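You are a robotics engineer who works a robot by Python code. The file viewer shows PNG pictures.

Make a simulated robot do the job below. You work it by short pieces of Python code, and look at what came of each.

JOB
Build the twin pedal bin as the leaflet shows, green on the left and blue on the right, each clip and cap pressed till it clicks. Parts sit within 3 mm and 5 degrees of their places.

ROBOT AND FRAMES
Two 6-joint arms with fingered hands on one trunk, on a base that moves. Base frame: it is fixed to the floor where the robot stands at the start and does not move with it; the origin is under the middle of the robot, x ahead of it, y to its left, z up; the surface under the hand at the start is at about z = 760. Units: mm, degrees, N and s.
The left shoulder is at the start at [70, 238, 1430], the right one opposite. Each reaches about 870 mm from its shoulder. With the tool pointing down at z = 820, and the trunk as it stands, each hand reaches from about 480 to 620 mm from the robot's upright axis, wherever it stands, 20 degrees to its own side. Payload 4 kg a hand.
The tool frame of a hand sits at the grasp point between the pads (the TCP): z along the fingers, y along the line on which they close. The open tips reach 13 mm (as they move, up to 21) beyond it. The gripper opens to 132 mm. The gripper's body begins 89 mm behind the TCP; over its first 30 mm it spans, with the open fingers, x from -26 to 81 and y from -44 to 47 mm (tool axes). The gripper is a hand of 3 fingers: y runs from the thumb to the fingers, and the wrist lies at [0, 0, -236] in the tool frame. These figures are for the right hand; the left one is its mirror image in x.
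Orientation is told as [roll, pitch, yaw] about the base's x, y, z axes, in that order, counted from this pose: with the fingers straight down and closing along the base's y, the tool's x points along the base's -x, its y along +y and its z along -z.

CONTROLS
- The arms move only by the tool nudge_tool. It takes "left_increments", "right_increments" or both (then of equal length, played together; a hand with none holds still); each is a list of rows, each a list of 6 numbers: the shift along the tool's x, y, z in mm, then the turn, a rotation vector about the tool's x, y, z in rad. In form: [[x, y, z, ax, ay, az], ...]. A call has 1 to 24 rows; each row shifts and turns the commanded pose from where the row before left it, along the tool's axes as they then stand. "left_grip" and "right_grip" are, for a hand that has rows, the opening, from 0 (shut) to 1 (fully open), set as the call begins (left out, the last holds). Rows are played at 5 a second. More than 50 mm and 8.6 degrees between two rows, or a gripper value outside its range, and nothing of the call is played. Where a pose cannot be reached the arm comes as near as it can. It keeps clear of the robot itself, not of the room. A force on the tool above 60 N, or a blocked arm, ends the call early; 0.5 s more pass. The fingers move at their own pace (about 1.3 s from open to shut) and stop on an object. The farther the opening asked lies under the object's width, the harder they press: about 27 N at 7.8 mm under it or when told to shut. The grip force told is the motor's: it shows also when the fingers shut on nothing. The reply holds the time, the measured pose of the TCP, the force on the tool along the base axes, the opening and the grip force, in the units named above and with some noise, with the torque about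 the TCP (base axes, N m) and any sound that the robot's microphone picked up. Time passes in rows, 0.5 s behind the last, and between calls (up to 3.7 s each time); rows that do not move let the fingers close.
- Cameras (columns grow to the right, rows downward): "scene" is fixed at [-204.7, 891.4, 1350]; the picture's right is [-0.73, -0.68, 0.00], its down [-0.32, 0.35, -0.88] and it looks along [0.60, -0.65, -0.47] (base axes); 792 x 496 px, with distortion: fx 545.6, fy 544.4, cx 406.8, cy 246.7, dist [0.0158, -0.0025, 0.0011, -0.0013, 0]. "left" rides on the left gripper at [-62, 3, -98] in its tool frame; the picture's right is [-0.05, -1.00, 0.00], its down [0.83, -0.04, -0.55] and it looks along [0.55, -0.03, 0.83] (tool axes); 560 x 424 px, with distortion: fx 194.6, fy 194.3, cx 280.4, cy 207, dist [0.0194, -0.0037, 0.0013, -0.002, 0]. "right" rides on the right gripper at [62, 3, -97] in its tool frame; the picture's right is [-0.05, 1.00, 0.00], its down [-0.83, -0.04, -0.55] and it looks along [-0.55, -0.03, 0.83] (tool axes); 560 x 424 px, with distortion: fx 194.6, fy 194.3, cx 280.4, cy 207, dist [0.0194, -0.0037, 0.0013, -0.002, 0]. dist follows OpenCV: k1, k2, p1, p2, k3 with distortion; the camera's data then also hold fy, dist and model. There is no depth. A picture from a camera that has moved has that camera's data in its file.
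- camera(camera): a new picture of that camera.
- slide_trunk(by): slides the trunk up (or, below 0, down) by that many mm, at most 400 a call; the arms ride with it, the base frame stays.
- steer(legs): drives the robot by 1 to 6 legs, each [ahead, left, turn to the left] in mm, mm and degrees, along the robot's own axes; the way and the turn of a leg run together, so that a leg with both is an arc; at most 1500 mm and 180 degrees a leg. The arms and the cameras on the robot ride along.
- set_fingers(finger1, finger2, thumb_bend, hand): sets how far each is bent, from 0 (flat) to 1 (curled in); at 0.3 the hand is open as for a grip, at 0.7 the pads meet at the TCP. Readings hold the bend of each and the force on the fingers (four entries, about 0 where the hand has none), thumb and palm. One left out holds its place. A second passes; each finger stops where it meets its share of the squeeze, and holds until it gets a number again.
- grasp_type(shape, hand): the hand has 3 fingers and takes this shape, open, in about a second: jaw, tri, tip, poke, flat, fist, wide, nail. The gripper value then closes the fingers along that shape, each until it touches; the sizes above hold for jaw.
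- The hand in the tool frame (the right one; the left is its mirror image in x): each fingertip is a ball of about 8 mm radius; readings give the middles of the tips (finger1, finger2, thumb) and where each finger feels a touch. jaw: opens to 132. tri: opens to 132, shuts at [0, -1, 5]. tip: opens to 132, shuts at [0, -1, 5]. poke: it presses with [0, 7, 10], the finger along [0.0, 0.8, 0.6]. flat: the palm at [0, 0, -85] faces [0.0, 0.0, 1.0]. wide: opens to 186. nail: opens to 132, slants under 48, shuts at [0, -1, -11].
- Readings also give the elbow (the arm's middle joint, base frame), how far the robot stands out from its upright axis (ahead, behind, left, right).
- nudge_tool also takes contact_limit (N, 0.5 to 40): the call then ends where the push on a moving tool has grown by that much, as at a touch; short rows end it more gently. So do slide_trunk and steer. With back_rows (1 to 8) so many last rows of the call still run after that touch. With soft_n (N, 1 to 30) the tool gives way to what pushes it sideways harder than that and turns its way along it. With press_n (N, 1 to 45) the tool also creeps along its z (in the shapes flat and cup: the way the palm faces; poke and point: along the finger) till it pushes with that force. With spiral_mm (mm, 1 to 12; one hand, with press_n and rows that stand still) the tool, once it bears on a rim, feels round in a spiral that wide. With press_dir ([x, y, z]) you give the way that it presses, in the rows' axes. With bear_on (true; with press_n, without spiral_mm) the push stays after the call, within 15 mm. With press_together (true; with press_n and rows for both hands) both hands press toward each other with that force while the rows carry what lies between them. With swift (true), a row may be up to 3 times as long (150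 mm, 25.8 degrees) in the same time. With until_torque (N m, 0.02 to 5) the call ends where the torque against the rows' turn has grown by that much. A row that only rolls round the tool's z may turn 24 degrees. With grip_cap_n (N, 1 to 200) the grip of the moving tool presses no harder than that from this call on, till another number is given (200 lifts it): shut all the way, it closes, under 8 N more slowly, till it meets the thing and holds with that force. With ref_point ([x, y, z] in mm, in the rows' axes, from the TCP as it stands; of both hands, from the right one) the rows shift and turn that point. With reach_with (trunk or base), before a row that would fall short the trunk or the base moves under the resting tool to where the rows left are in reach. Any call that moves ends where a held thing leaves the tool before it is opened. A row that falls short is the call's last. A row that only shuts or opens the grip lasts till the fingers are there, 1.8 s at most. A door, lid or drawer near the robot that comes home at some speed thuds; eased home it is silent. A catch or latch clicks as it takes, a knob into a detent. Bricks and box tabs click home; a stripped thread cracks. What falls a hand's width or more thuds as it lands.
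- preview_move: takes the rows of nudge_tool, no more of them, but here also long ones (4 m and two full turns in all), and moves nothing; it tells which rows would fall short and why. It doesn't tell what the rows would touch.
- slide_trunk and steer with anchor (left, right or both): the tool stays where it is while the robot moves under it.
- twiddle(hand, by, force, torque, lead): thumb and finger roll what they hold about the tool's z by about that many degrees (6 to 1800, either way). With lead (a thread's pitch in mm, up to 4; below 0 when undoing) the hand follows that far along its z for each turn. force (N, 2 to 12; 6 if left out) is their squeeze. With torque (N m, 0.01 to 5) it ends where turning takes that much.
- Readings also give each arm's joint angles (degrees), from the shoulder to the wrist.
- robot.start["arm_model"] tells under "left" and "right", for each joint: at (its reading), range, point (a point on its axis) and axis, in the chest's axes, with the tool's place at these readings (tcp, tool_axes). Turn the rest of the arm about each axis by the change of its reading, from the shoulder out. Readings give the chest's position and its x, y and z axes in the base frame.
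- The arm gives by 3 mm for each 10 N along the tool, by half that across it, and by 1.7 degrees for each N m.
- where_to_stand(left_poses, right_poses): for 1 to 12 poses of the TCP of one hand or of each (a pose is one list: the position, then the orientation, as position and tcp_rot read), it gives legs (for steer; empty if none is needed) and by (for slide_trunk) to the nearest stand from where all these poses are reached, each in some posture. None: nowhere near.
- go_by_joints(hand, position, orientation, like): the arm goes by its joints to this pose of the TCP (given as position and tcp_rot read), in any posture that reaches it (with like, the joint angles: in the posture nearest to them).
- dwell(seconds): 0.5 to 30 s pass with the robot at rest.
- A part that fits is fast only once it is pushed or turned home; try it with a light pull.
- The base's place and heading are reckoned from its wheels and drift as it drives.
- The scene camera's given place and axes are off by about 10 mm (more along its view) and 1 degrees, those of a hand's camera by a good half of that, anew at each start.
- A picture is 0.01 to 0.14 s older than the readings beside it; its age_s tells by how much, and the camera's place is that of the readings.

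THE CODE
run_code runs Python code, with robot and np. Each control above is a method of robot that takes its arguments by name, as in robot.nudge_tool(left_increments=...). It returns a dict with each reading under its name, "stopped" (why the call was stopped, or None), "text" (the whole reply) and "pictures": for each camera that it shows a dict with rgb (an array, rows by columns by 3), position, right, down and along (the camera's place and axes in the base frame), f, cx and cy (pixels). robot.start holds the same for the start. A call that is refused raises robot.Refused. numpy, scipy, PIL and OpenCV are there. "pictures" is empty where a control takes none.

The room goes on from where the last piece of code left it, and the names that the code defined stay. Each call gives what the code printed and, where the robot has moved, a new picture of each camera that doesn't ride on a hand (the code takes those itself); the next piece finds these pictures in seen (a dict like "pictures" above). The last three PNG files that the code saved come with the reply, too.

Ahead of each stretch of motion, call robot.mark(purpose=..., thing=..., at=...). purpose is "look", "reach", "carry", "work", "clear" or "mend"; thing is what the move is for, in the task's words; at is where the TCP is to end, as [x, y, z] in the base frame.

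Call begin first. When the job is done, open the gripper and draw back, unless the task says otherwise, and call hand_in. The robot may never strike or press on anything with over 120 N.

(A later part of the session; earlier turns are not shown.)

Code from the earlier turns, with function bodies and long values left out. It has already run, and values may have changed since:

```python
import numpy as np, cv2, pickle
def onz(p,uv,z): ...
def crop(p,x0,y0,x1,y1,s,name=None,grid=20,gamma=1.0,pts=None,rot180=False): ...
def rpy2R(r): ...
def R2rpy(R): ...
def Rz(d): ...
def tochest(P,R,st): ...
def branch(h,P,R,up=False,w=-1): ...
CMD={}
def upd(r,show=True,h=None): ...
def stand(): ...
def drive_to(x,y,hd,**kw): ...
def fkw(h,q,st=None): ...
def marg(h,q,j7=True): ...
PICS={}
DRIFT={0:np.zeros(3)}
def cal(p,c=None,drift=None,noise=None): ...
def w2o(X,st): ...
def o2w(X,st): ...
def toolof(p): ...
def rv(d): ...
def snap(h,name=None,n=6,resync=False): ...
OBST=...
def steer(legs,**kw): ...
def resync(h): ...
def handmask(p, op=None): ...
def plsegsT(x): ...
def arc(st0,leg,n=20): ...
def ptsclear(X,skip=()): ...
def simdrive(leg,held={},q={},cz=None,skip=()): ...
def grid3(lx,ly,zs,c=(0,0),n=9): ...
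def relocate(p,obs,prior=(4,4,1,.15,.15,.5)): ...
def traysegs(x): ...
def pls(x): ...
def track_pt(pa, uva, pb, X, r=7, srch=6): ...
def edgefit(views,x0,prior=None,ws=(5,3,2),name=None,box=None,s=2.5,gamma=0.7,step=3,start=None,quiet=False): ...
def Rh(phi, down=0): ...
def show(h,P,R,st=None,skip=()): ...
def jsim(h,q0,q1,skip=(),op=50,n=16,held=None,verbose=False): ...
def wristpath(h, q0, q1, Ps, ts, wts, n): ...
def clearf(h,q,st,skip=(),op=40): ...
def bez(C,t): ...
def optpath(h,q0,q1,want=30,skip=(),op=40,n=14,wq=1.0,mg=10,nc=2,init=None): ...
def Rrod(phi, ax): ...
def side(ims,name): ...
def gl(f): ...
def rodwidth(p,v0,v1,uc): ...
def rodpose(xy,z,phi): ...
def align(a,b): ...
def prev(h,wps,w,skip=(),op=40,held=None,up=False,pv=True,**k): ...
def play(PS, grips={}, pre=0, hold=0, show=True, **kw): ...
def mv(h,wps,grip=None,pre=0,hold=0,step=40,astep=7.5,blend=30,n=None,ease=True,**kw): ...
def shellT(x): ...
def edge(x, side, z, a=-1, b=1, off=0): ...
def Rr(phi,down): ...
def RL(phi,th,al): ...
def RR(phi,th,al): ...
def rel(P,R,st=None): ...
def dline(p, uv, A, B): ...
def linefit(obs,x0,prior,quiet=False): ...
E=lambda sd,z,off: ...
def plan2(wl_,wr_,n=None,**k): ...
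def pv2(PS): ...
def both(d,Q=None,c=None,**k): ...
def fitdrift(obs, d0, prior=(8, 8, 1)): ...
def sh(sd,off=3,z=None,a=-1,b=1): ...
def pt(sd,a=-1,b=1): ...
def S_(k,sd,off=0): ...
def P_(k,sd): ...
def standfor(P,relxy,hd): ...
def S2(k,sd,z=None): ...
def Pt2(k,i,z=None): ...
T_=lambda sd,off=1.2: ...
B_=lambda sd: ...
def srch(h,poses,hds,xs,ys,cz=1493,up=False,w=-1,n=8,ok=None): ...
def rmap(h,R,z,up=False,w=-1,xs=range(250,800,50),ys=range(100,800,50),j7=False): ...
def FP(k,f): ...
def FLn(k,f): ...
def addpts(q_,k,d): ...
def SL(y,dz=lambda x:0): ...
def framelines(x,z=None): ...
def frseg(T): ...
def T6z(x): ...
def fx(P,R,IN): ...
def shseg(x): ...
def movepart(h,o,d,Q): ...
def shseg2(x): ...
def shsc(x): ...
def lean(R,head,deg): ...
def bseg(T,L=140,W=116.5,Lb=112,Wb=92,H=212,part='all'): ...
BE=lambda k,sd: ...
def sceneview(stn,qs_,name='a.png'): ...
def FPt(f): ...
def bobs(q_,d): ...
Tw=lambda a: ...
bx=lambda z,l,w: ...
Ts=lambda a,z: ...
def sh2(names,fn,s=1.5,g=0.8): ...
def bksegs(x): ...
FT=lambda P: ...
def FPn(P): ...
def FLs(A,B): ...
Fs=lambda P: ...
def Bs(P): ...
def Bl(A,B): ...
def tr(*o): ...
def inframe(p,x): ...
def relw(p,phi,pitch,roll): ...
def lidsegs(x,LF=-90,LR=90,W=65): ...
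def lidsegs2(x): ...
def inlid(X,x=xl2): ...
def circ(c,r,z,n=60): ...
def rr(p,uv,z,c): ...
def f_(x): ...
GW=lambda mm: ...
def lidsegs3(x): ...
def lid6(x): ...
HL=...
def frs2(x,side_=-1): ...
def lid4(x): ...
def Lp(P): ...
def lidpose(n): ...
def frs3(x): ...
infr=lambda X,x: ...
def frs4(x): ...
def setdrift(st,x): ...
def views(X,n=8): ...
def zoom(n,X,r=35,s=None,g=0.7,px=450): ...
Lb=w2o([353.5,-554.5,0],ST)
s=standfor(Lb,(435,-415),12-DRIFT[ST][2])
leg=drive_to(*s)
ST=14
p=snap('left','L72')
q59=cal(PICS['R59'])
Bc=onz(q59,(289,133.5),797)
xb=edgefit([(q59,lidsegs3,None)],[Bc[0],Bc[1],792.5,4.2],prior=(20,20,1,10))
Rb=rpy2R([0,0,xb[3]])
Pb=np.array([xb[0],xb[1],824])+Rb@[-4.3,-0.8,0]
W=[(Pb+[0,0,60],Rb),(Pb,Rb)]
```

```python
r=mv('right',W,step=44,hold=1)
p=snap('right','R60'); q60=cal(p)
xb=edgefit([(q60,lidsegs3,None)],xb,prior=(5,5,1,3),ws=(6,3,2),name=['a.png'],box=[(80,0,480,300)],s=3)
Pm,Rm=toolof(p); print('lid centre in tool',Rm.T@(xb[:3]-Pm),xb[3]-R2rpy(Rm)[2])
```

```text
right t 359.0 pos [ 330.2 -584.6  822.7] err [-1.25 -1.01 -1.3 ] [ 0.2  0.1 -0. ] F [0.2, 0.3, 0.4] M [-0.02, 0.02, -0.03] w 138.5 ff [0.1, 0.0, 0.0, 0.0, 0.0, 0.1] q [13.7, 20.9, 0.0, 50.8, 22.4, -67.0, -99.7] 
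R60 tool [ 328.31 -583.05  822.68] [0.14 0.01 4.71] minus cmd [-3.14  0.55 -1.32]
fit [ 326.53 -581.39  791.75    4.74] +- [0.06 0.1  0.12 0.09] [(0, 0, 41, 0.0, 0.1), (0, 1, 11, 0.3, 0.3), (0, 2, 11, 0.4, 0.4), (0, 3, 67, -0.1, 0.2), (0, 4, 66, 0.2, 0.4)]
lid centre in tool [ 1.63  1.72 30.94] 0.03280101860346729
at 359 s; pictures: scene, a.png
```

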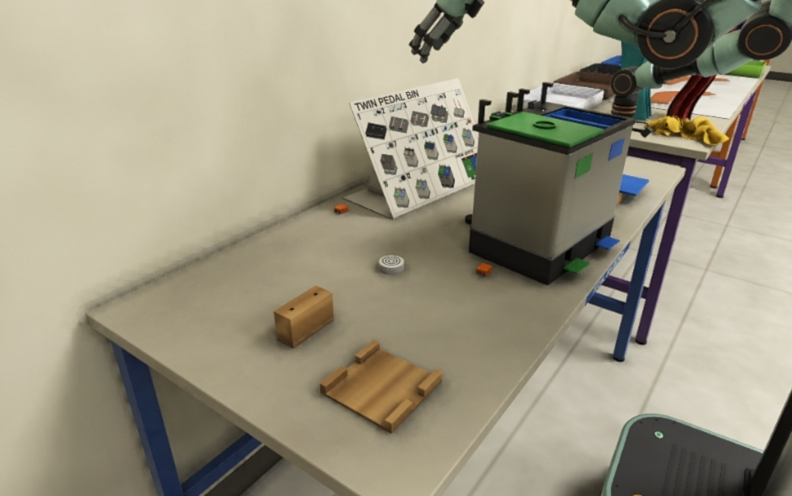

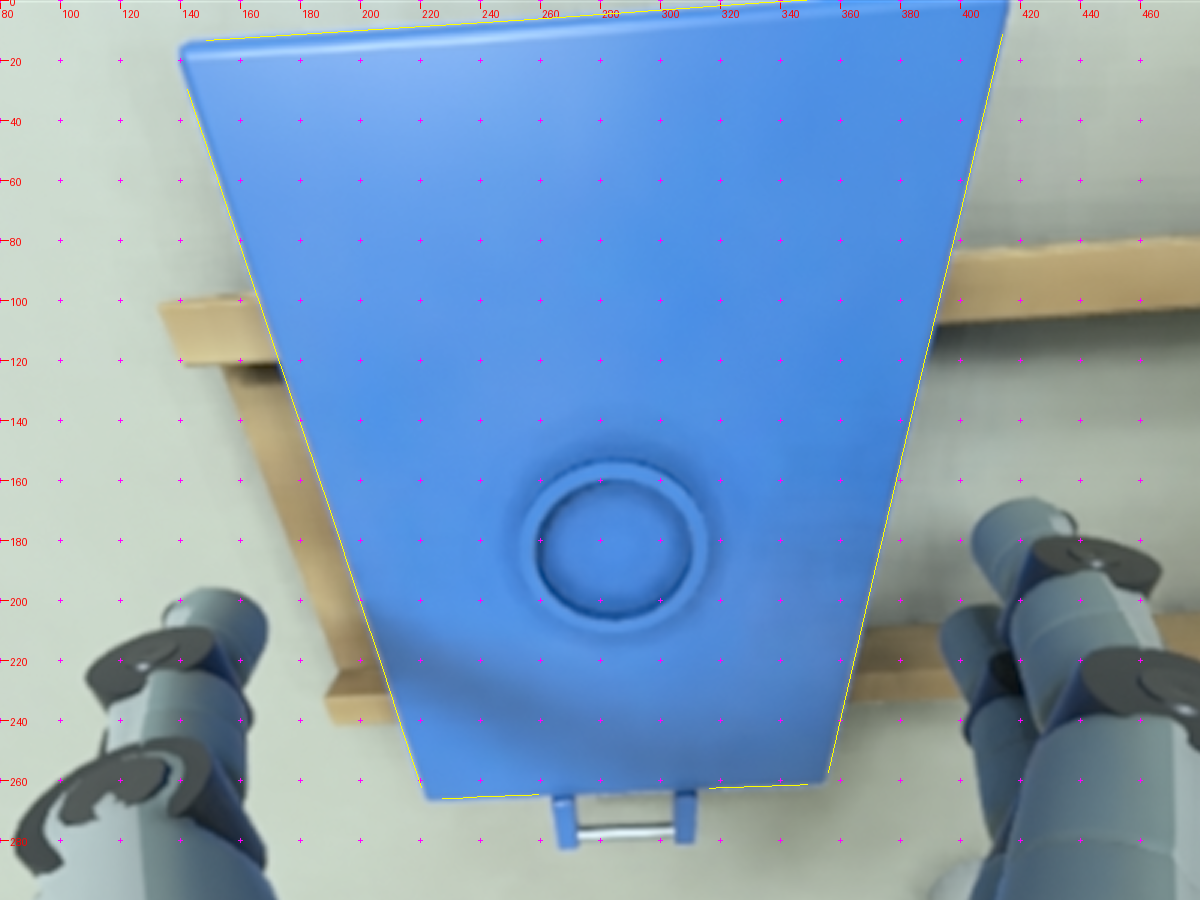

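```python
P,R=CMD['right']; dv=R@[-1.9,0.7,0]
r=play({'right':[(P+dv*min(1,d/12)-[0,0,d],R) for d in [7,15,21,25.0]]},contact_limit=3)
assert not r['stopped']
r=play({'right':[CMD['right']]},{'right':0},hold=5,grip_cap_n=20)
print(r['right_fingertips'],r['right_grasp_force']); p=snap('right','R61')
assert r['right_grasp_force']>15
P,R=CMD['right']; robot.mark(purpose='carry',thing='blue lid',at=[311,-197,1062])
r=play({'right':[(P+[0,0,d],R) for d in [3,8,16]]},hold=3); p=snap('right','R62')
side([crop(PICS[n],100,0,460,340,2.6,None,20,0.8) for n in ('R61','R62')],'a.png')
x61=edgefit([(cal(PICS['R61']),lid4,None)],xb,prior=(5,5,2,3)); Pm,Rm=toolof(PICS['R61']); LINb=Rm.T@(x61[:3]-Pm); print('lid in tool',LINb,x61[3]-R2rpy(Rm)[2],R2rpy(Rm))
```

```text
right t 360.4 pos [ 332.7 -583.4  799.1] err [-0.58 -0.66  0.1 ] [ 0.2  0.1 -0.1] F [-0.2, -0.1, 0.4] M [0.01, -0.01, -0.04] w 138.5 ff [0.1, 0.0, 0.1, 0.0, 0.0, 0.0] q [18.6, 19.4, 0.0, 39.2, 21.4, -60.5, -102.6] 
right t 362.1 pos [ 332.9 -582.9  799.9] err [-0.38 -0.16  0.9 ] [-0.1 -0.  -0.1] F [-0.16, 0.03, 1.22] M [-0.16, 0.0, 0.02] w 127.8 ff [8.9, 8.5, 0.1, 0.0, 16.1, 0.1] q [18.4, 19.4, 0.0, 39.8, 20.9, -60.8, -102.1] [[12.4, 62.8, 6.9], [-11.4, 62.3, 7.1], [0.2, -68.7, 7.9]]
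[[12.0, 68.1, 6.0], [-12.4, 68.1, 5.8], [0.0, -74.7, 4.4]] 19.9
R61 tool [ 333.94 -582.9   800.95] [-0.19 -0.04  4.72] minus cmd [ 0.65 -0.17  1.95]
right t 363.6 pos [ 331.5 -583.6  814.3] err [-1.78 -0.86 -0.7 ] [ 0.1  0.1 -0.1] F [0.18, -0.53, -0.23] M [0.0, 0.01, 0.02] w 51.1 ff [0.0, 0.1, 0.0, 0.1, 0.0, 0.0] q [15.6, 20.2, 0.0, 46.7, 21.4, -65.0, -100.4] 
STOPPED stopped in row 6 (right hand): the held thing left the tool; the commanded pose is now the measured one
R62 tool [ 331.61 -583.49  814.13] [-0.08  0.15  4.76] minus cmd [-0.06 -0.02 -0.1 ]
fit [ 331.19 -580.38  791.04    5.14] +- [0.47 0.21 0.31 0.14] [(0, 0, 12, 0.1, 0.1), (0, 1, 11, 0.1, 0.1), (0, 2, 10, 0.2, 0.9), (0, 4, 12, -0.6, 1.0), (0, 5, 1, 0.1, 0.1)]
lid in tool [2.53 2.77 9.9 ] 0.4234880074999854 [-0.19 -0.04  4.72]
at 365 s; pictures: scene, a.png
```

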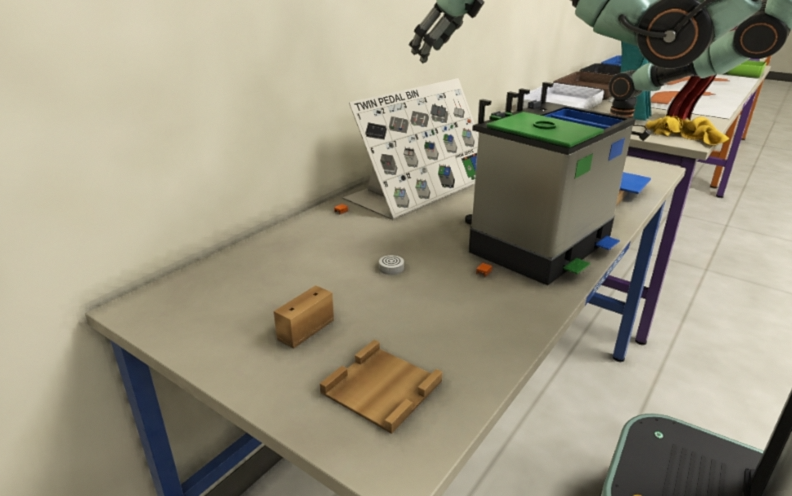

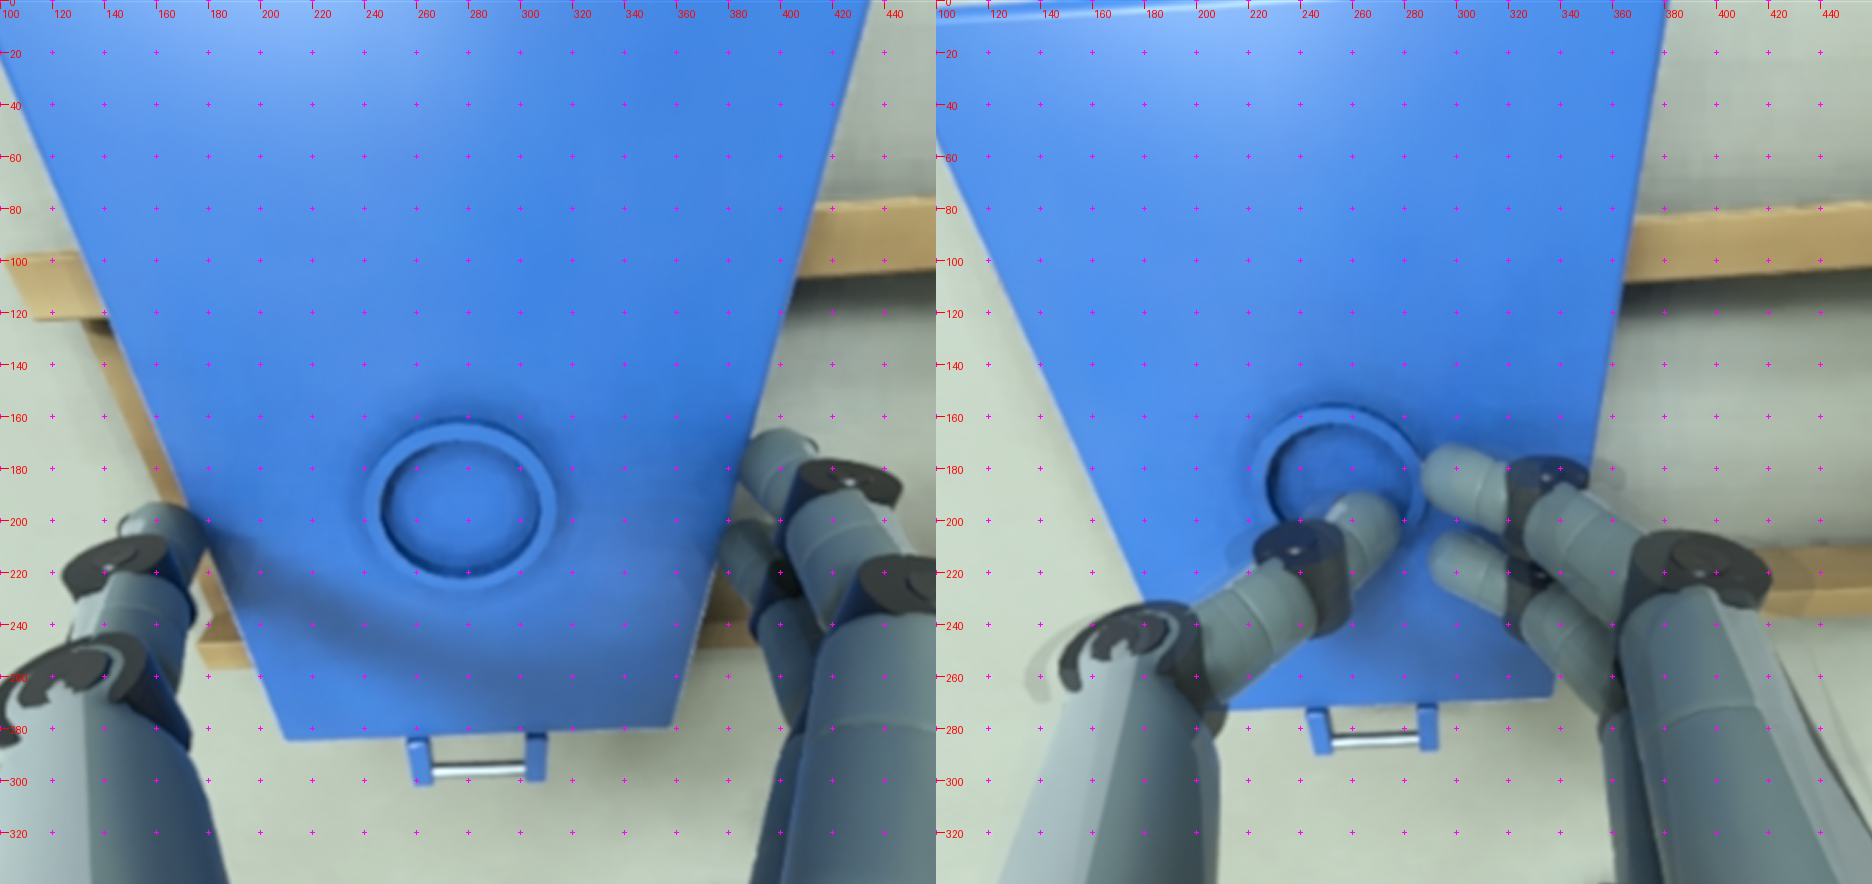

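```python
p=snap('right','R63'); q63=cal(p); Bc=onz(q63,(254,185.5),797)
xb=edgefit([(q63,lidsegs3,handmask(p))],[Bc[0],Bc[1],791.7,4.7],prior=(5,5,1,3),ws=(8,5,3,2),name=['a.png'],box=[(0,0,480,340)],s=2.5)
Pm,Rm=toolof(p); print('lid centre in tool',Rm.T@(xb[:3]-Pm),xb[3]-R2rpy(Rm)[2])
```

```text
R63 tool [ 331.61 -583.49  814.15] [-0.08  0.14  4.76] minus cmd [-0.05 -0.02 -0.08]
fit [ 329.08 -601.58  792.2     4.86] +- [0.16 0.13 0.11 0.13] [(0, 0, 1, 0.2, 0.2), (0, 1, 11, 0.0, 0.0), (0, 2, 10, 0.4, 0.5), (0, 3, 42, -0.1, 0.2), (0, 4, 53, 0.1, 0.1)]
lid centre in tool [  3.96 -17.78  21.98] 0.10158172307275404
at 365 s; pictures: a.png
```

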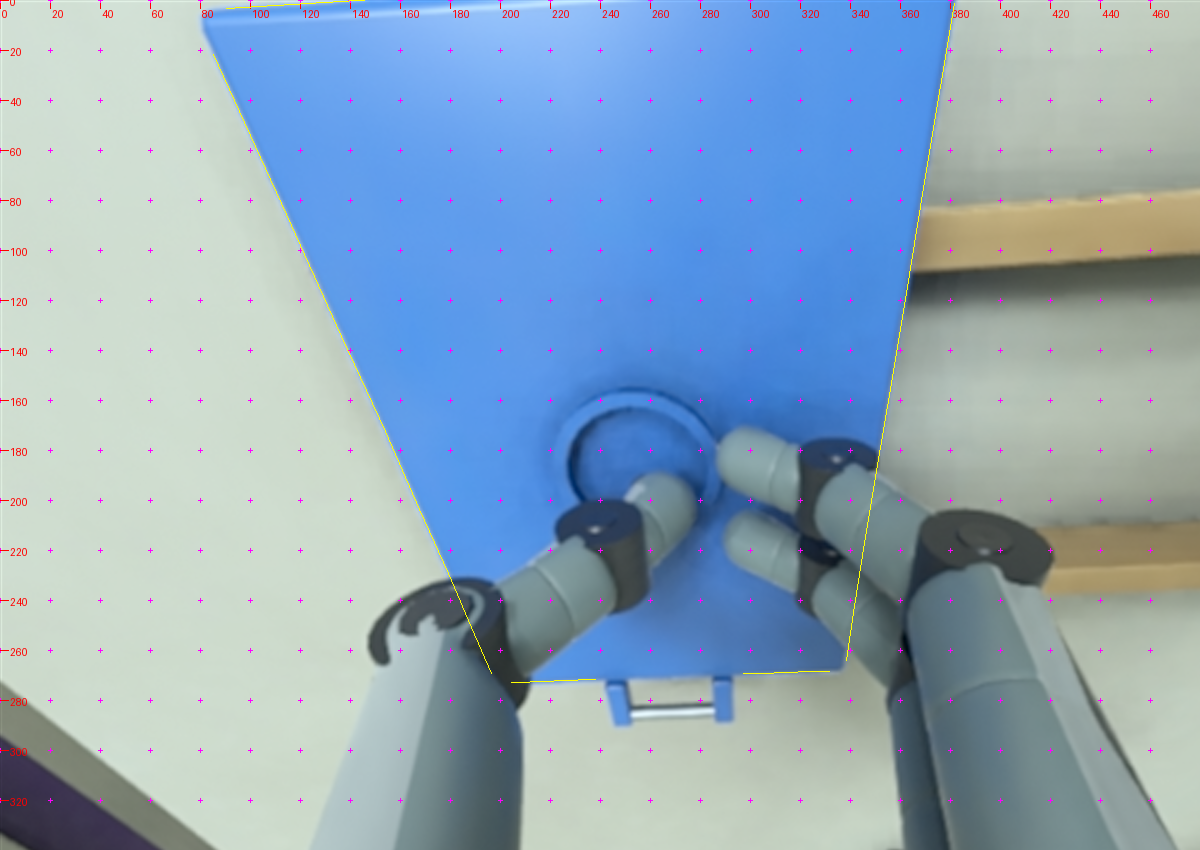

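```python
P,R=CMD['right']; dv=R@[0,-18.8,0]
robot.mark(purpose='mend',thing='blue lid',at=list(map(float,P+dv-[0,0,18.5])))
r=play({'right':[(P+dv*f+[0,0,d],R) for f,d in [(0.1,4),(0.3,6),(0.55,6),(0.8,5),(1,3),(1,0)]]},{'right':GW(141)},grip_cap_n=200)
print(r['right_fingertips']); assert r['right_gripper_width']>136
P,R=CMD['right']
r=play({'right':[(P-[0,0,d],R) for d in [7,13,18.5]]},contact_limit=3,hold=1)
p=snap('right','R64'); q64=cal(p)
x64=edgefit([(q64,lid4,None)],xb,prior=(5,5,2,3),name=['a.png'],box=[(60,0,480,340)],s=2.5); Pm,Rm=toolof(p); print('lid in tool',Rm.T@(x64[:3]-Pm),x64[3]-R2rpy(Rm)[2],R2rpy(Rm))
```

```text
right t 366.6 pos [ 332.2 -602.5  814. ] err [-1.01 -0.29 -0.22] [ 0.1 -0.  -0. ] F [-0.6, 0.2, 0.0] M [0.01, 0.06, 0.0] w 136.3 ff [0.1, 0.0, 0.0, 0.1, 0.1, 0.0] q [16.7, 21.8, 0.0, 43.7, 23.3, -63.7, -102.7] 
[[12.1, 78.3, 2.7], [-11.5, 78.1, 2.9], [-0.5, -79.6, 2.5]]
right t 367.8 pos [ 333.3 -603.   795.7] err [ 0.09 -0.79 -0.02] [ 0.1 -0.  -0. ] F [-0.1, 0.1, 0.6] M [0.0, 0.02, 0.02] w 136.3 ff [0.1, 0.0, 0.0, 0.0, 0.0, 0.0] q [21.0, 20.7, 0.0, 33.7, 22.8, -58.2, -105.5] 
R64 tool [ 333.11 -602.09  796.28] [-0.01  0.02  4.74] minus cmd [-0.1   0.12  0.56]
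fit [ 330.   -601.18  792.25    4.81] +- [0.25 0.07 0.09 0.07] [(0, 0, 13, 0.3, 0.3), (0, 1, 12, 0.3, 0.3), (0, 2, 36, -0.1, 0.2), (0, 3, 39, 0.1, 0.1), (0, 4, 17, 0.7, 0.9), (0, 5, 17, -0.1, 0.1)]
lid in tool [3.03 1.17 4.03] 0.07124268275992218 [-0.01  0.02  4.74]
at 368 s; pictures: scene, a.png
```

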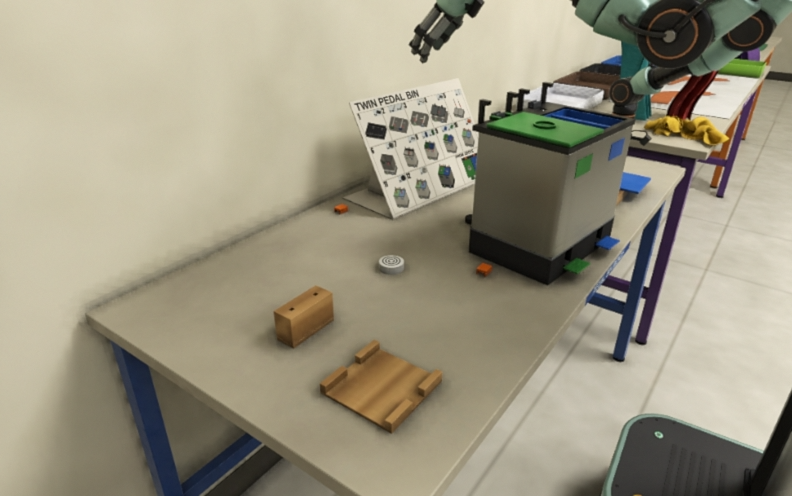

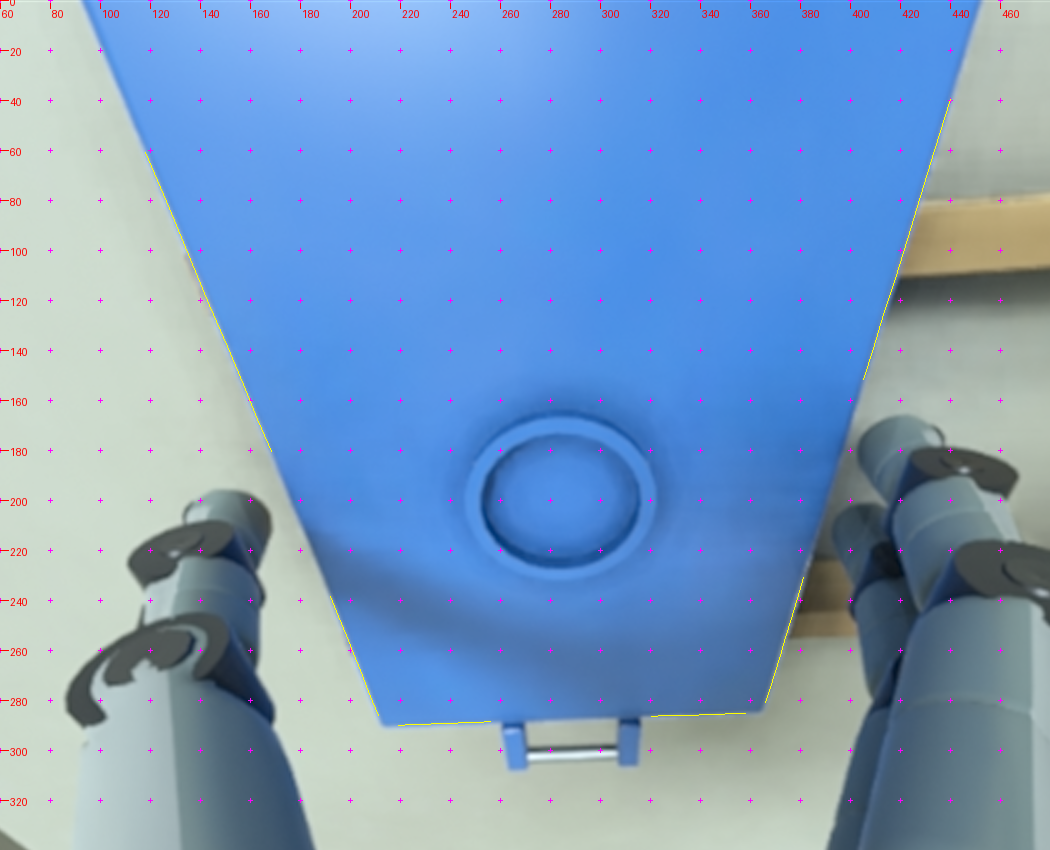

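```python
P,R=CMD['right']
r=play({'right':[(P-[0,0,1.6],R)]},{'right':0},hold=5,grip_cap_n=20)
print(r['right_fingertips'],r['right_grasp_force']); p=snap('right','R65')
x65=edgefit([(cal(p),lid4,None)],x64,prior=(5,5,2,3)); Pm,Rm=toolof(p); LINb=Rm.T@(x65[:3]-Pm); print('lid in tool',LINb,x65[3]-R2rpy(Rm)[2],R2rpy(Rm))
```

```text
right t 369.1 pos [ 333.2 -602.4  794. ] err [-0.01 -0.19 -0.12] [-0. -0. -0.] F [-0.77, 0.18, 2.05] M [-0.02, 0.01, 0.02] w 126.3 ff [9.9, 10.2, 0.0, 0.0, 19.6, 0.0] q [21.8, 20.5, 0.0, 32.2, 22.6, -57.4, -105.9] [[11.3, 66.8, 1.5], [-11.7, 67.0, 1.5], [-0.1, -65.3, 1.5]]
[[11.6, 71.9, 5.2], [-12.1, 72.0, 5.0], [0.0, -71.2, 3.9]] 19.9
R65 tool [ 333.78 -602.5   794.25] [-0.07  0.05  4.72] minus cmd [ 0.56 -0.29  0.13]
fit [ 330.65 -601.69  791.35    4.77] +- [0.24 0.07 0.08 0.07] [(0, 0, 13, 0.1, 0.1), (0, 1, 12, 0.2, 0.2), (0, 2, 36, -0.0, 0.2), (0, 3, 39, 0.0, 0.1), (0, 4, 17, -0.7, 0.8), (0, 5, 17, -0.0, 0.1)]
lid in tool [3.05 1.07 2.91] 0.05077384705714394 [-0.07  0.05  4.72]
at 369 s; pictures: scene
```

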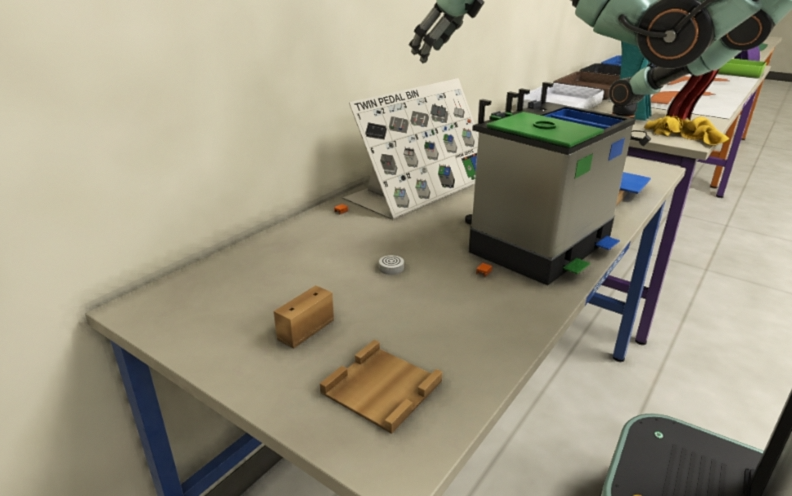

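```python
P,R=CMD['right']; robot.mark(purpose='carry',thing='blue lid',at=[311,-197,1066])
r=play({'right':[(P+[0,0,d],R) for d in [3,8,16]]},hold=2); p=snap('right','R66')
assert not r['stopped'] and r['right_gripper_width']>124 and r['right_touch'][2][2]<4
P,R=CMD['right']; st=stand()
Pn,Rn=rel((365,-440,1077),rpy2R([0,0,-12.7]))
W=[(P+[0,0,35],R),(Pn,Rn)]
prev('right',W,-1,op=135,held=HL,step=38)
qn=branch('right',*tochest(Pn,Rn,st),False,-1)
tg=w2o(FT([-10+3-40,-70,0]),ST); s=standfor(tg,(365,-440),12-DRIFT[ST][2]); leg=drive_to(*s); print(tg,s,leg)
simdrive(leg,held={'right':HL},q={'right':qn})
for s_ in arc(st,leg)[::3]:
    X=o2w(fkw('right',qn,s_)[0],ST); print(X.round(),end=' ')
```

```text
right t 370.7 pos [ 333.  -603.7  809.2] err [-0.21 -1.49 -0.92] [ 0.1 -0.  -0. ] F [-0.02, -0.28, -1.25] M [0.0, -0.02, 0.0] w 126.5 ff [9.7, 9.9, 0.0, 0.1, 19.5, 0.0] q [17.7, 21.6, 0.0, 41.4, 23.2, -62.5, -103.4] [[11.9, 67.0, 1.9], [-11.5, 67.2, 2.4], [-0.3, -65.4, 1.8]]
R66 tool [ 333.06 -601.83  810.22] [-0.06  0.17  4.7 ] minus cmd [-0.16  0.38  0.09]
[ 333. -602.  828.] [  15.   22.    0.   48.   24.  -66. -102.] 26 (34, 'lids', 'dist') (18, 'lids')
[ 327. -602.  862.] [ 10.  25.   0.  61.  26. -74. -97.] 39 (68, 'lids', 'dist') (53, 'lids')
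[ 317. -603.  895.] [  5.  28.   0.  72.  29. -80. -92.] 35 (101, 'lids', 'dist') (86, 'lids')
[ 306. -603.  928.] [  1.  32.   0.  82.  32. -84. -87.] 31 (134, 'lids', 'dist') (119, 'lids')
[ 295. -603.  961.] [ -3.  36.   0.  90.  36. -88. -81.] 27 (167, 'lids', 'dist') (152, 'lids')
[ 284. -604.  994.] [ -6.  42.   0.  98.  42. -90. -75.] 25 (200, 'lids', 'dist') (185, 'lids')
[ 273. -604. 1027.] [ -9.  49.   0. 104.  48. -91. -68.] 24 (233, 'lids', 'dist') (218, 'lids')
[ 263. -604. 1060.] [-13.  58.   0. 110.  56. -89. -61.] 26 (242, 'bin', 'dist') (251, 'lids')
[ 257. -604. 1077.] [-15.  64.   0. 113.  61. -86. -57.] 29 (244, 'bin', 'dist') (268, 'lids')
9 every row is in reach
right fingertips at the last pose, as now bent (base frame): [[248.0, -531.0, 1072.0], [272.0, -532.0, 1072.0], [252.0, -674.0, 1073.0]]
[ 256.46 -217.79    0.  ] (np.float64(-177.13234233159426), np.float64(154.80101732826103), np.float64(9.65)) [62.48081285525008, 380.20490700996953, 0.15000000000000568]
{'left': (116, 'posts', 'dist'), 'right': (31, 'bin', 'dist'), 'right_held': (16, 'bin')}
[ 286. -583. 1077.] [ 283. -522. 1077.] [ 281. -461. 1077.] [ 278. -400. 1077.] [ 275. -339. 1077.] [ 273. -278. 1077.] [ 270. -217. 1077.]
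at 371 s; pictures: scene
```

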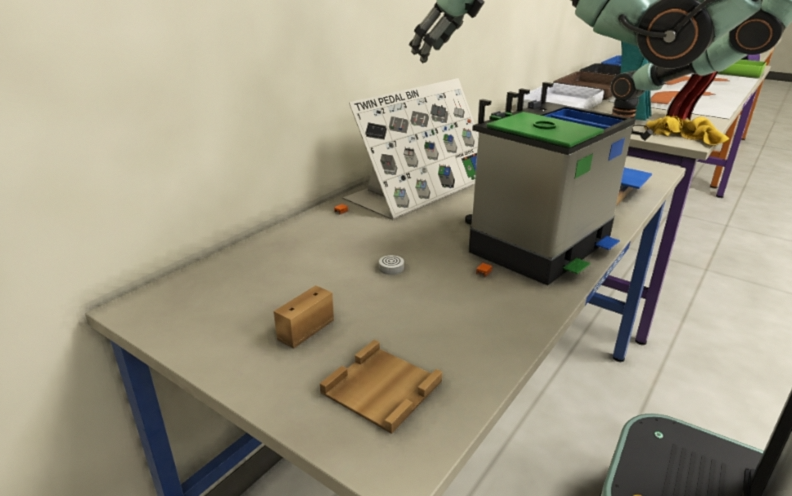

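```python
r=mv('right',W,step=38)
assert not r['stopped'] and r['right_grasp_force']>15 and r['right_gripper_width']>124 and r['right_touch'][2][2]<4.5
r=steer([[float(v) for v in leg]]); ST=15; DRIFT[15]=DRIFT[14].copy()
r=upd(robot.dwell(seconds=0.8),False); print(stand())
p=snap('right','R67'); crop(p,0,0,560,424,2.4,'a.png',gamma=0.6); p=snap('left','L73'); crop(p,0,0,560,424,2,'b.png',gamma=0.6);  p=snap('scene','S25')
```

```text
right t 372.9 pos [ 255.4 -602.5 1076.6] err [-1.72  1.72 -0.4 ] [-0.3  0.  -0.1] F [0.0, -1.0, -1.0] M [0.0, -0.02, 0.01] w 126.5 ff [9.2, 9.8, 0.0, 0.1, 19.0, 0.1] q [-15.6, 64.7, 0.0, 114.3, 60.4, -85.7, -55.3] [[10.9, 66.2, 1.8], [-11.4, 65.5, 2.8], [0.0, -65.3, 2.1]]
time: 375.9 | left_position: [504.0, 410.3, 1185.7] | left_tcp_rot: [-8.6, -35.2, 10.9] | left_force: [-0.3, -0.1, -0.4] | left_moment: [0.01, 0.04, -0.01] | left_gripper_width: 44.9 | left_grasp_force: 0.0 | left_finger forces: [0.0, 0.0, 0.0, 0.1, 0.0, 0.1] | left_fingertips: [[-12.2, 29.7, 5.1], [12.4, 29.7, 5.3], [0.0, -31.8, 3.6]] | left_joint angles: [36.7, -9.2, 0.0, 81.2, -1.4, -82.3, 91.7] | right_position: [254.3, -216.9, 1076.7] | right_tcp_rot: [-0.3, 0.0, -3.3] | right_force: [0.2, 0.2, -1.4] | right_moment: [-0.04, 0.02, -0.01] | right_gripper_width: 126.5 | right_grasp_force: 20.0 | right_finger forces: [9.3, 9.8, 0.0, 0.0, 19.0, 0.0] | right_fingertips: [[11.6, 71.9, 5.2], [-12.1, 72.0, 5.0], [-0.5, -71.1, 5.1]] | right_touch: [[12.1, 66.6, 2.2], [-11.7, 66.2, 3.1], [-0.3, -65.7, 1.4]] | right_joint angles: [-15.4, 64.6, 0.0, 114.0, 60.5, -85.8, -55.6] | robot x, y, heading: [-174.6, 152.0, 9.3] | chest position: [-174.4, 155.5, 1492.7]
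   left meas-cmd [-6.61  8.46 -2.23] [ 0.17 -0.08  0.24]
   right meas-cmd [-2.41  6.33 -0.3 ] [-0.3   0.02  0.1 ]
(-174.6, 152.1, 9.3, 1492.7)
R67 tool [ 254.68 -216.81 1075.42] [-0.31 -0.   -3.4 ] minus cmd [-2.03  6.42 -1.58]
L73 tool [ 503.07  411.31 1185.65] [ -8.72 -35.14  10.88] minus cmd [-7.54  9.48 -2.28]
at 377 s; pictures: scene, a.png, b.png
```

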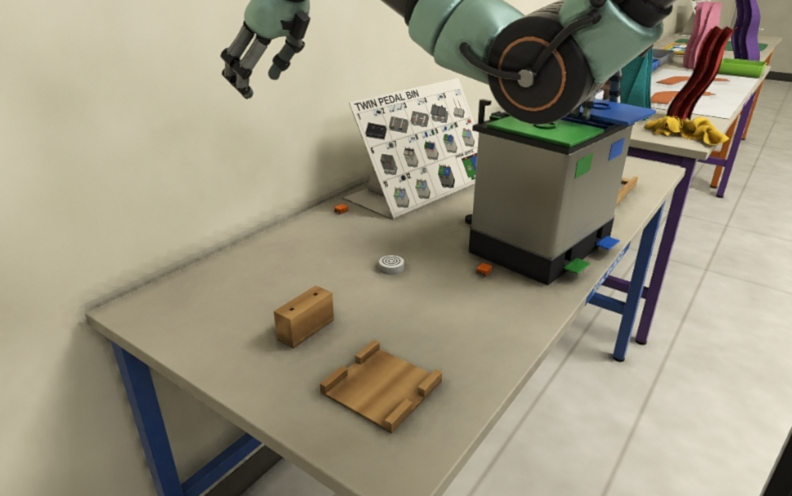

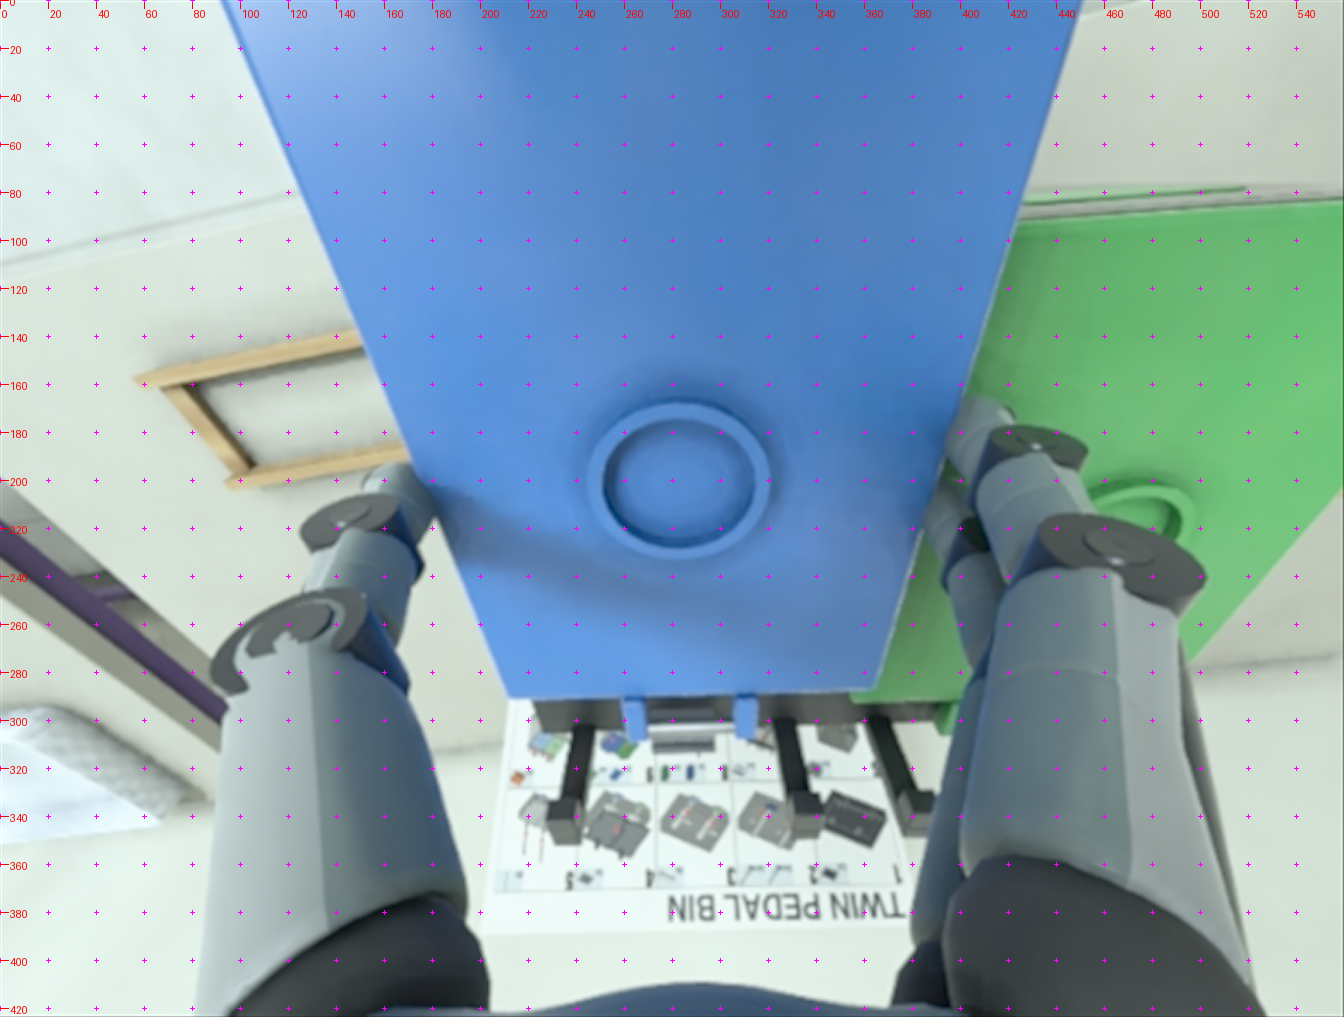

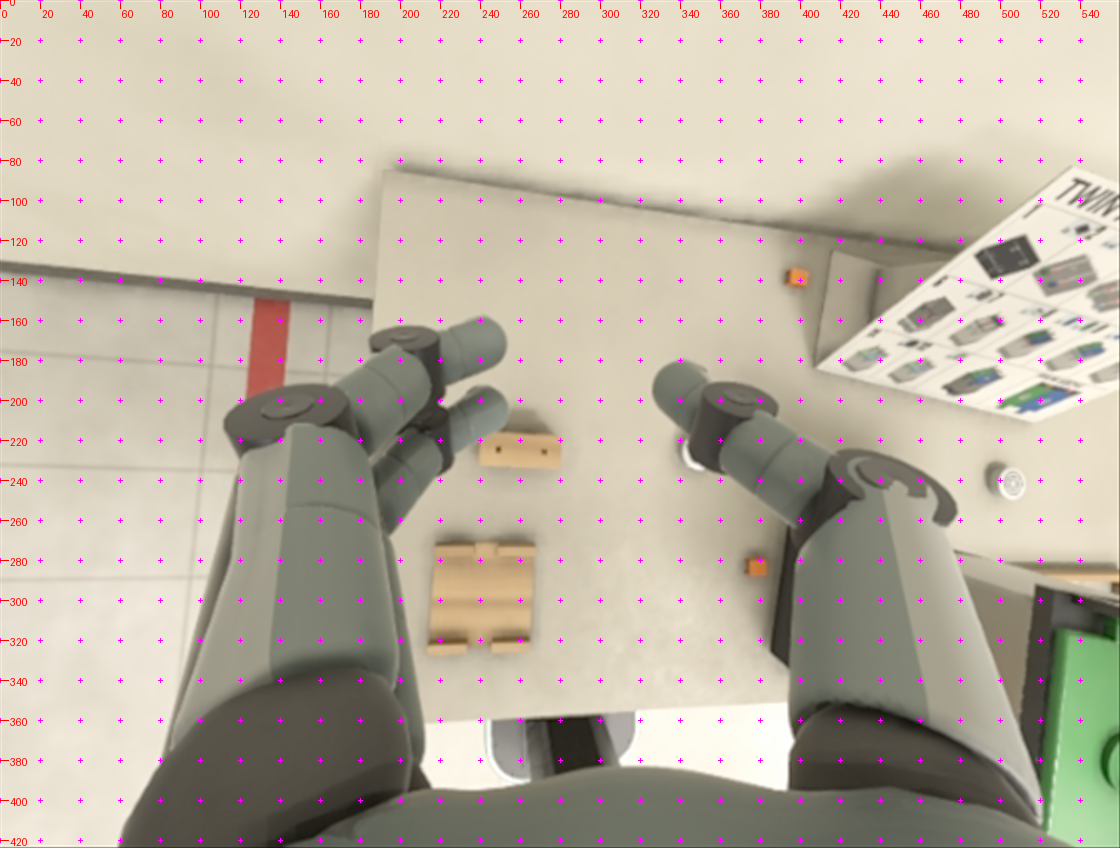

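```python
q67=cal(PICS['R67'])
side([crop(q67,205,280,345,360,8,None,5,0.55),crop(q67,410,70,560,110,5,None,10,0.55)],'b.png')
def frs5(x):
    T=lambda P:Rz(x[2])@np.array(P,float)+[x[0],x[1],x[3]]
    S=[([-100,28,-0],[-100,95,0]),([109.8,-138,0],[109.8,-126,0]),([109.8,-108,0],[109.8,-98,0]),([109.8,-12,0],[109.8,12,0]),([90,-140,0],[108,-140,0]),([107.2,-82,12.5],[107.2,-58,12.5]),
       ([15,136.8,7],[55,136.8,7]),([82.1,10,7],[82.1,40,7])]
    return [(T(a),T(b)) for a,b in S]
o67=[(q67,FLs([-100,28,0],[-100,95,0]),[(430,90.5),(550,82.5)]),(q67,FPn([109.8,-140,0]),[(225,304.3)]),(q67,FPn([107.2,-85,12.5]),[(272,313.7)]),(q67,FPn([107.2,-55,12.5]),[(298,313)]),(q67,FPn([82.1,5.4,7]),[(355.5,292.5)]),(q67,FLs([15,136.8,7],[55,136.8,7]),[(559,203),(500,272)])]
xf0=linefit(o67,[307,-150,-2.95,1045],(20,20,1,2))
xf67=edgefit([(q67,frs5,None)],xf0,prior=(5,5,1,2),ws=(2,1.5),name=['a.png'],box=[(200,60,560,360)],s=3.6,gamma=0.55)
def lid6b(x):
    T=T6z(x); LR=90.6;W=65.7
    return [(T([LR,28,0]),T([LR,60,0])),(T([LR,-28,0]),T([LR,-60,0])),(T([-70,W,0]),T([-25,W,0])),(T([-70,-W,0]),T([-15,-W,0])),(T([30,W,0]),T([85,W,0])),(T([30,-W,0]),T([85,-W,0]))]
for n in ('R65','R67'):
    Pm,Rm=toolof(PICS[n]); e=R2rpy(Rm); x=edgefit([(cal(PICS[n]),lid6b,None)],[*(Pm+Rm@LINb),0,0,e[2]],prior=(3,3,3,0.3,2,2),ws=(3,2)); print(n,Rm.T@(x[:3]-Pm),x[3:],e)
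```

```text
fit [ 305.46 -155.3    -2.81 1044.18] +- [0.24 0.4  0.18 0.26] res [-0.5, 0.4, 0.8, 0.7, -0.8, -0.8, 0.0, -0.9, -0.9, -0.0, 0.4, 0.3]
fit [ 306.26 -156.28   -2.28 1044.09] +- [0.16 0.23 0.12 0.13] [(0, 0, 37, 0.2, 0.5), (0, 1, 4, 0.4, 0.4), (0, 2, 3, 0.5, 0.5), (0, 3, 7, -0.2, 0.2), (0, 4, 4, 0.3, 0.3), (0, 5, 8, -0.5, 0.5), (0, 6, 13, -0.2, 0.2), (0, 7, 10, -0.2, 0.2)]
fit [ 331.25 -601.55  791.19   -0.27    0.14    4.65] +- [0.41 0.12 0.1  0.15 0.11 0.07] [(0, 0, 13, 0.0, 0.1), (0, 1, 12, 0.1, 0.1), (0, 2, 36, -0.1, 0.1), (0, 3, 39, 0.0, 0.0), (0, 4, 17, -0.1, 0.7), (0, 5, 17, 0.0, 0.1)]
R65 [2.44 1.16 3.07] [-0.27  0.14  4.65] [-0.07  0.05  4.72]
fit [ 252.84 -216.17 1072.03    0.13   -0.51   -3.27] +- [0.36 0.12 0.09 0.15 0.1  0.06] [(0, 0, 13, -0.1, 0.1), (0, 1, 12, 0.0, 0.0), (0, 2, 35, 0.3, 0.5), (0, 3, 39, -0.0, 0.0), (0, 4, 17, -0.1, 0.1), (0, 5, 17, 0.0, 0.1)]
R67 [1.87 0.55 3.39] [ 0.13 -0.51 -3.27] [-0.31 -0.   -3.4 ]
at 377 s; pictures: b.png, a.png
```

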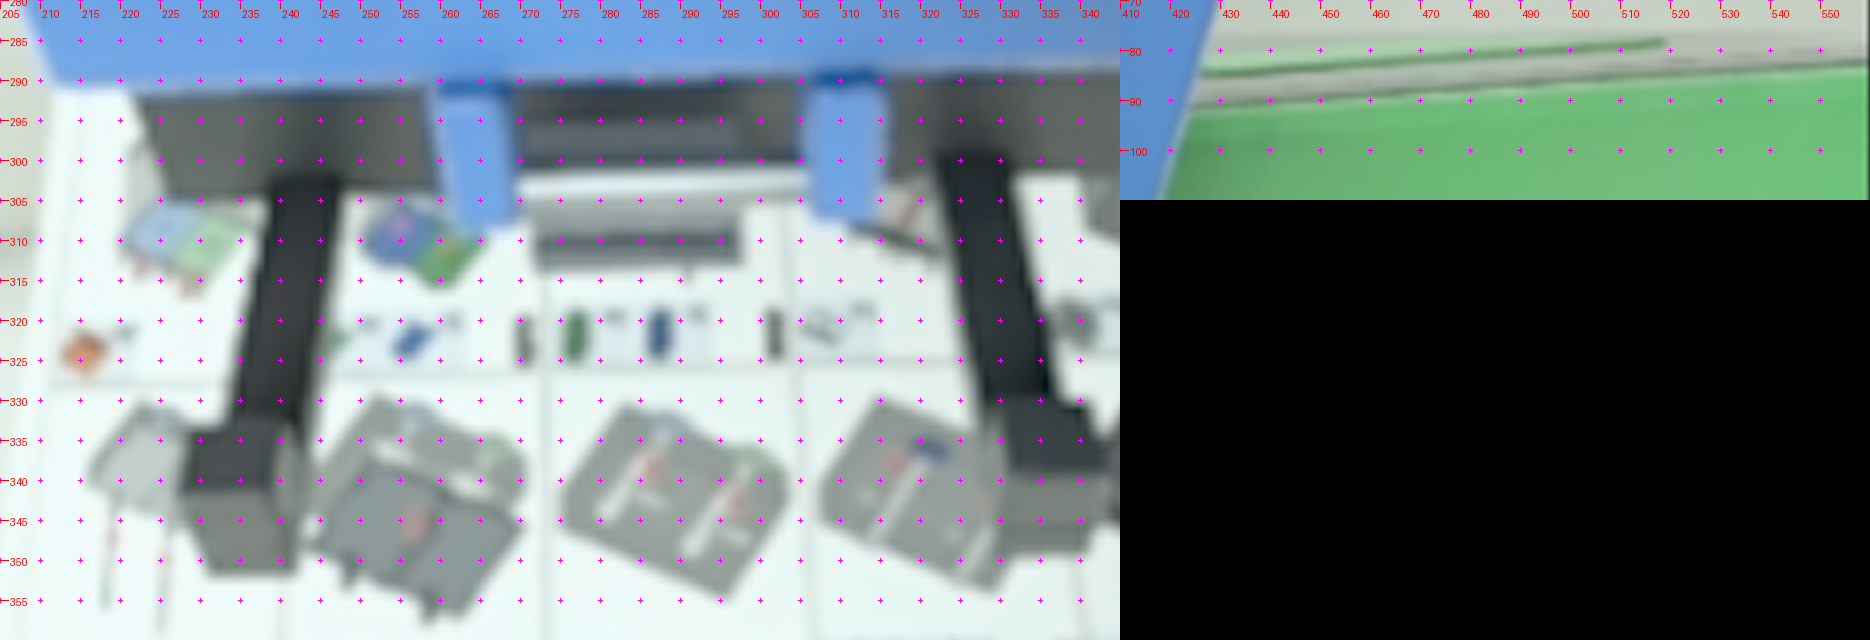

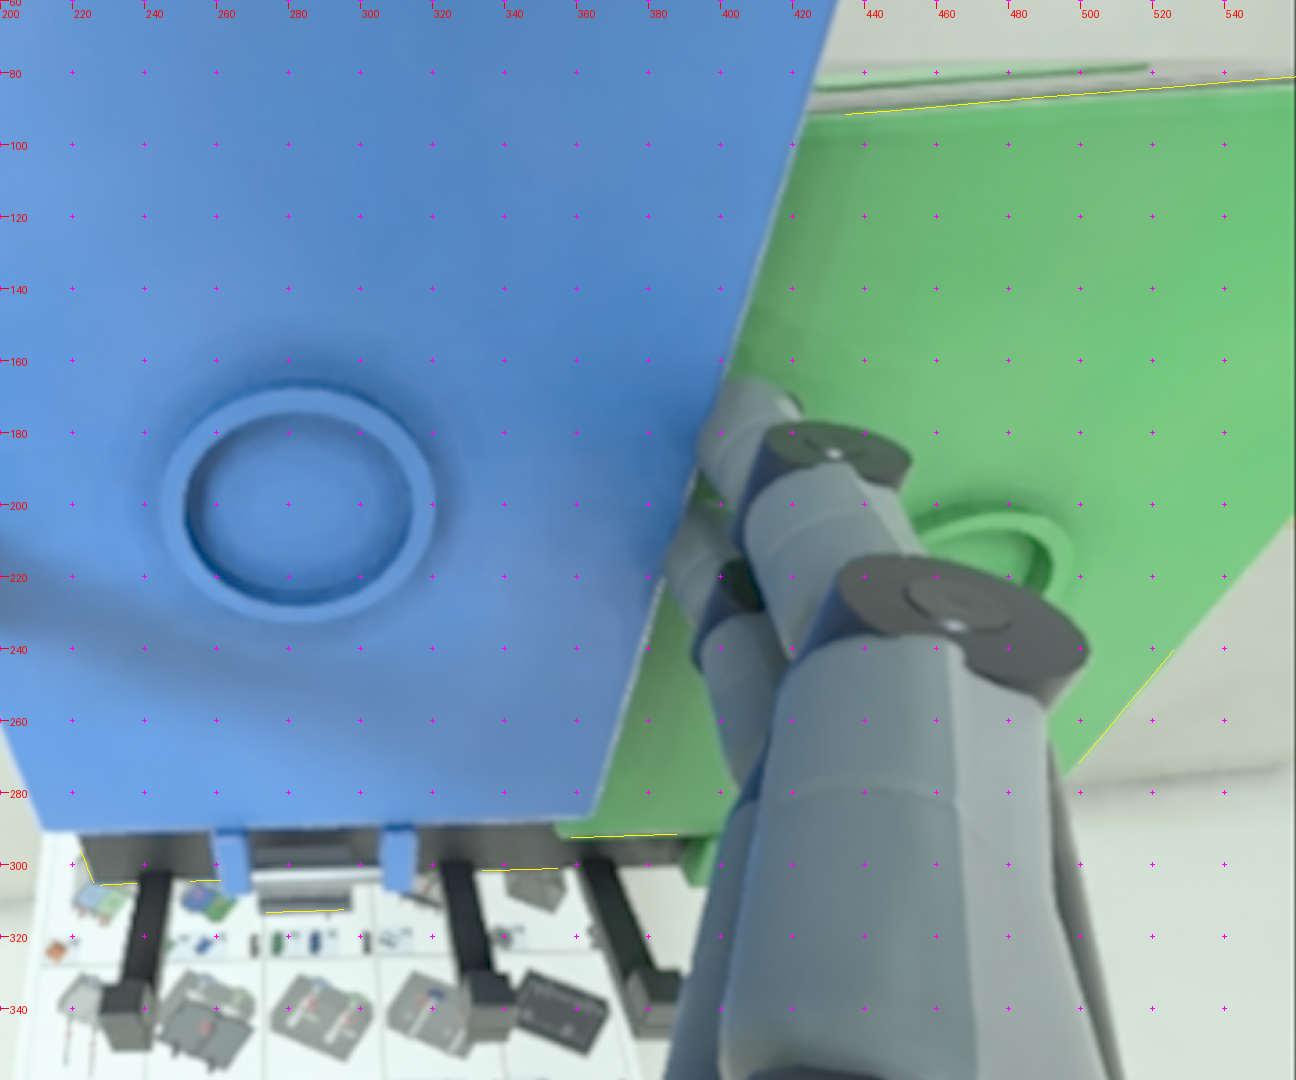

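```python
xfm=np.array([305.7,-155.4,-2.85,1044.5]); LIN=np.array([2.7,0.7,3.1])
def lidpose(n): Pm,Rm=toolof(PICS[n]); return Pm+Rm@LIN, R2rpy(Rm)[2]+0.1
c,yw=lidpose('R67'); tgt=FPn([-10,-69.5,0])(xfm); d=np.array([tgt[0]-c[0],tgt[1]-c[1],-1.5]); print(d,yw)
P1,R1=movepart('right',c,d,Rz(xfm[2]-yw)@rv([0.1,0.5,0]))
r=mv('right',[(P1,R1)],step=14,hold=2,contact_limit=3)
p=snap('right','R68'); q68=cal(p); crop(p,230,265,370,350,9,'a.png',5,0.55); crop(p,0,0,560,424,2,'b.png',gamma=0.6)
```

```text
[40.23 -8.35 -1.5 ] -3.302080121134981
right t 378.9 pos [ 294.7 -225.7 1074.5] err [-2.27  5.86 -0.98] [-0.1 -0.1  0.1] F [0.48, 0.05, -1.57] M [0.0, 0.0, 0.0] w 126.6 ff [8.6, 10.0, 0.1, 0.0, 18.2, 0.0] q [-3.0, 52.9, 0.0, 105.1, 53.2, -96.3, -65.8] [[11.6, 65.5, 2.8], [-12.3, 66.2, 3.6], [0.6, -66.6, 4.1]]
R68 tool [ 294.18 -224.65 1074.94] [-0.06  0.34 -2.85] minus cmd [-2.79  6.91 -0.54]
at 379 s; pictures: scene, a.png, b.png
```

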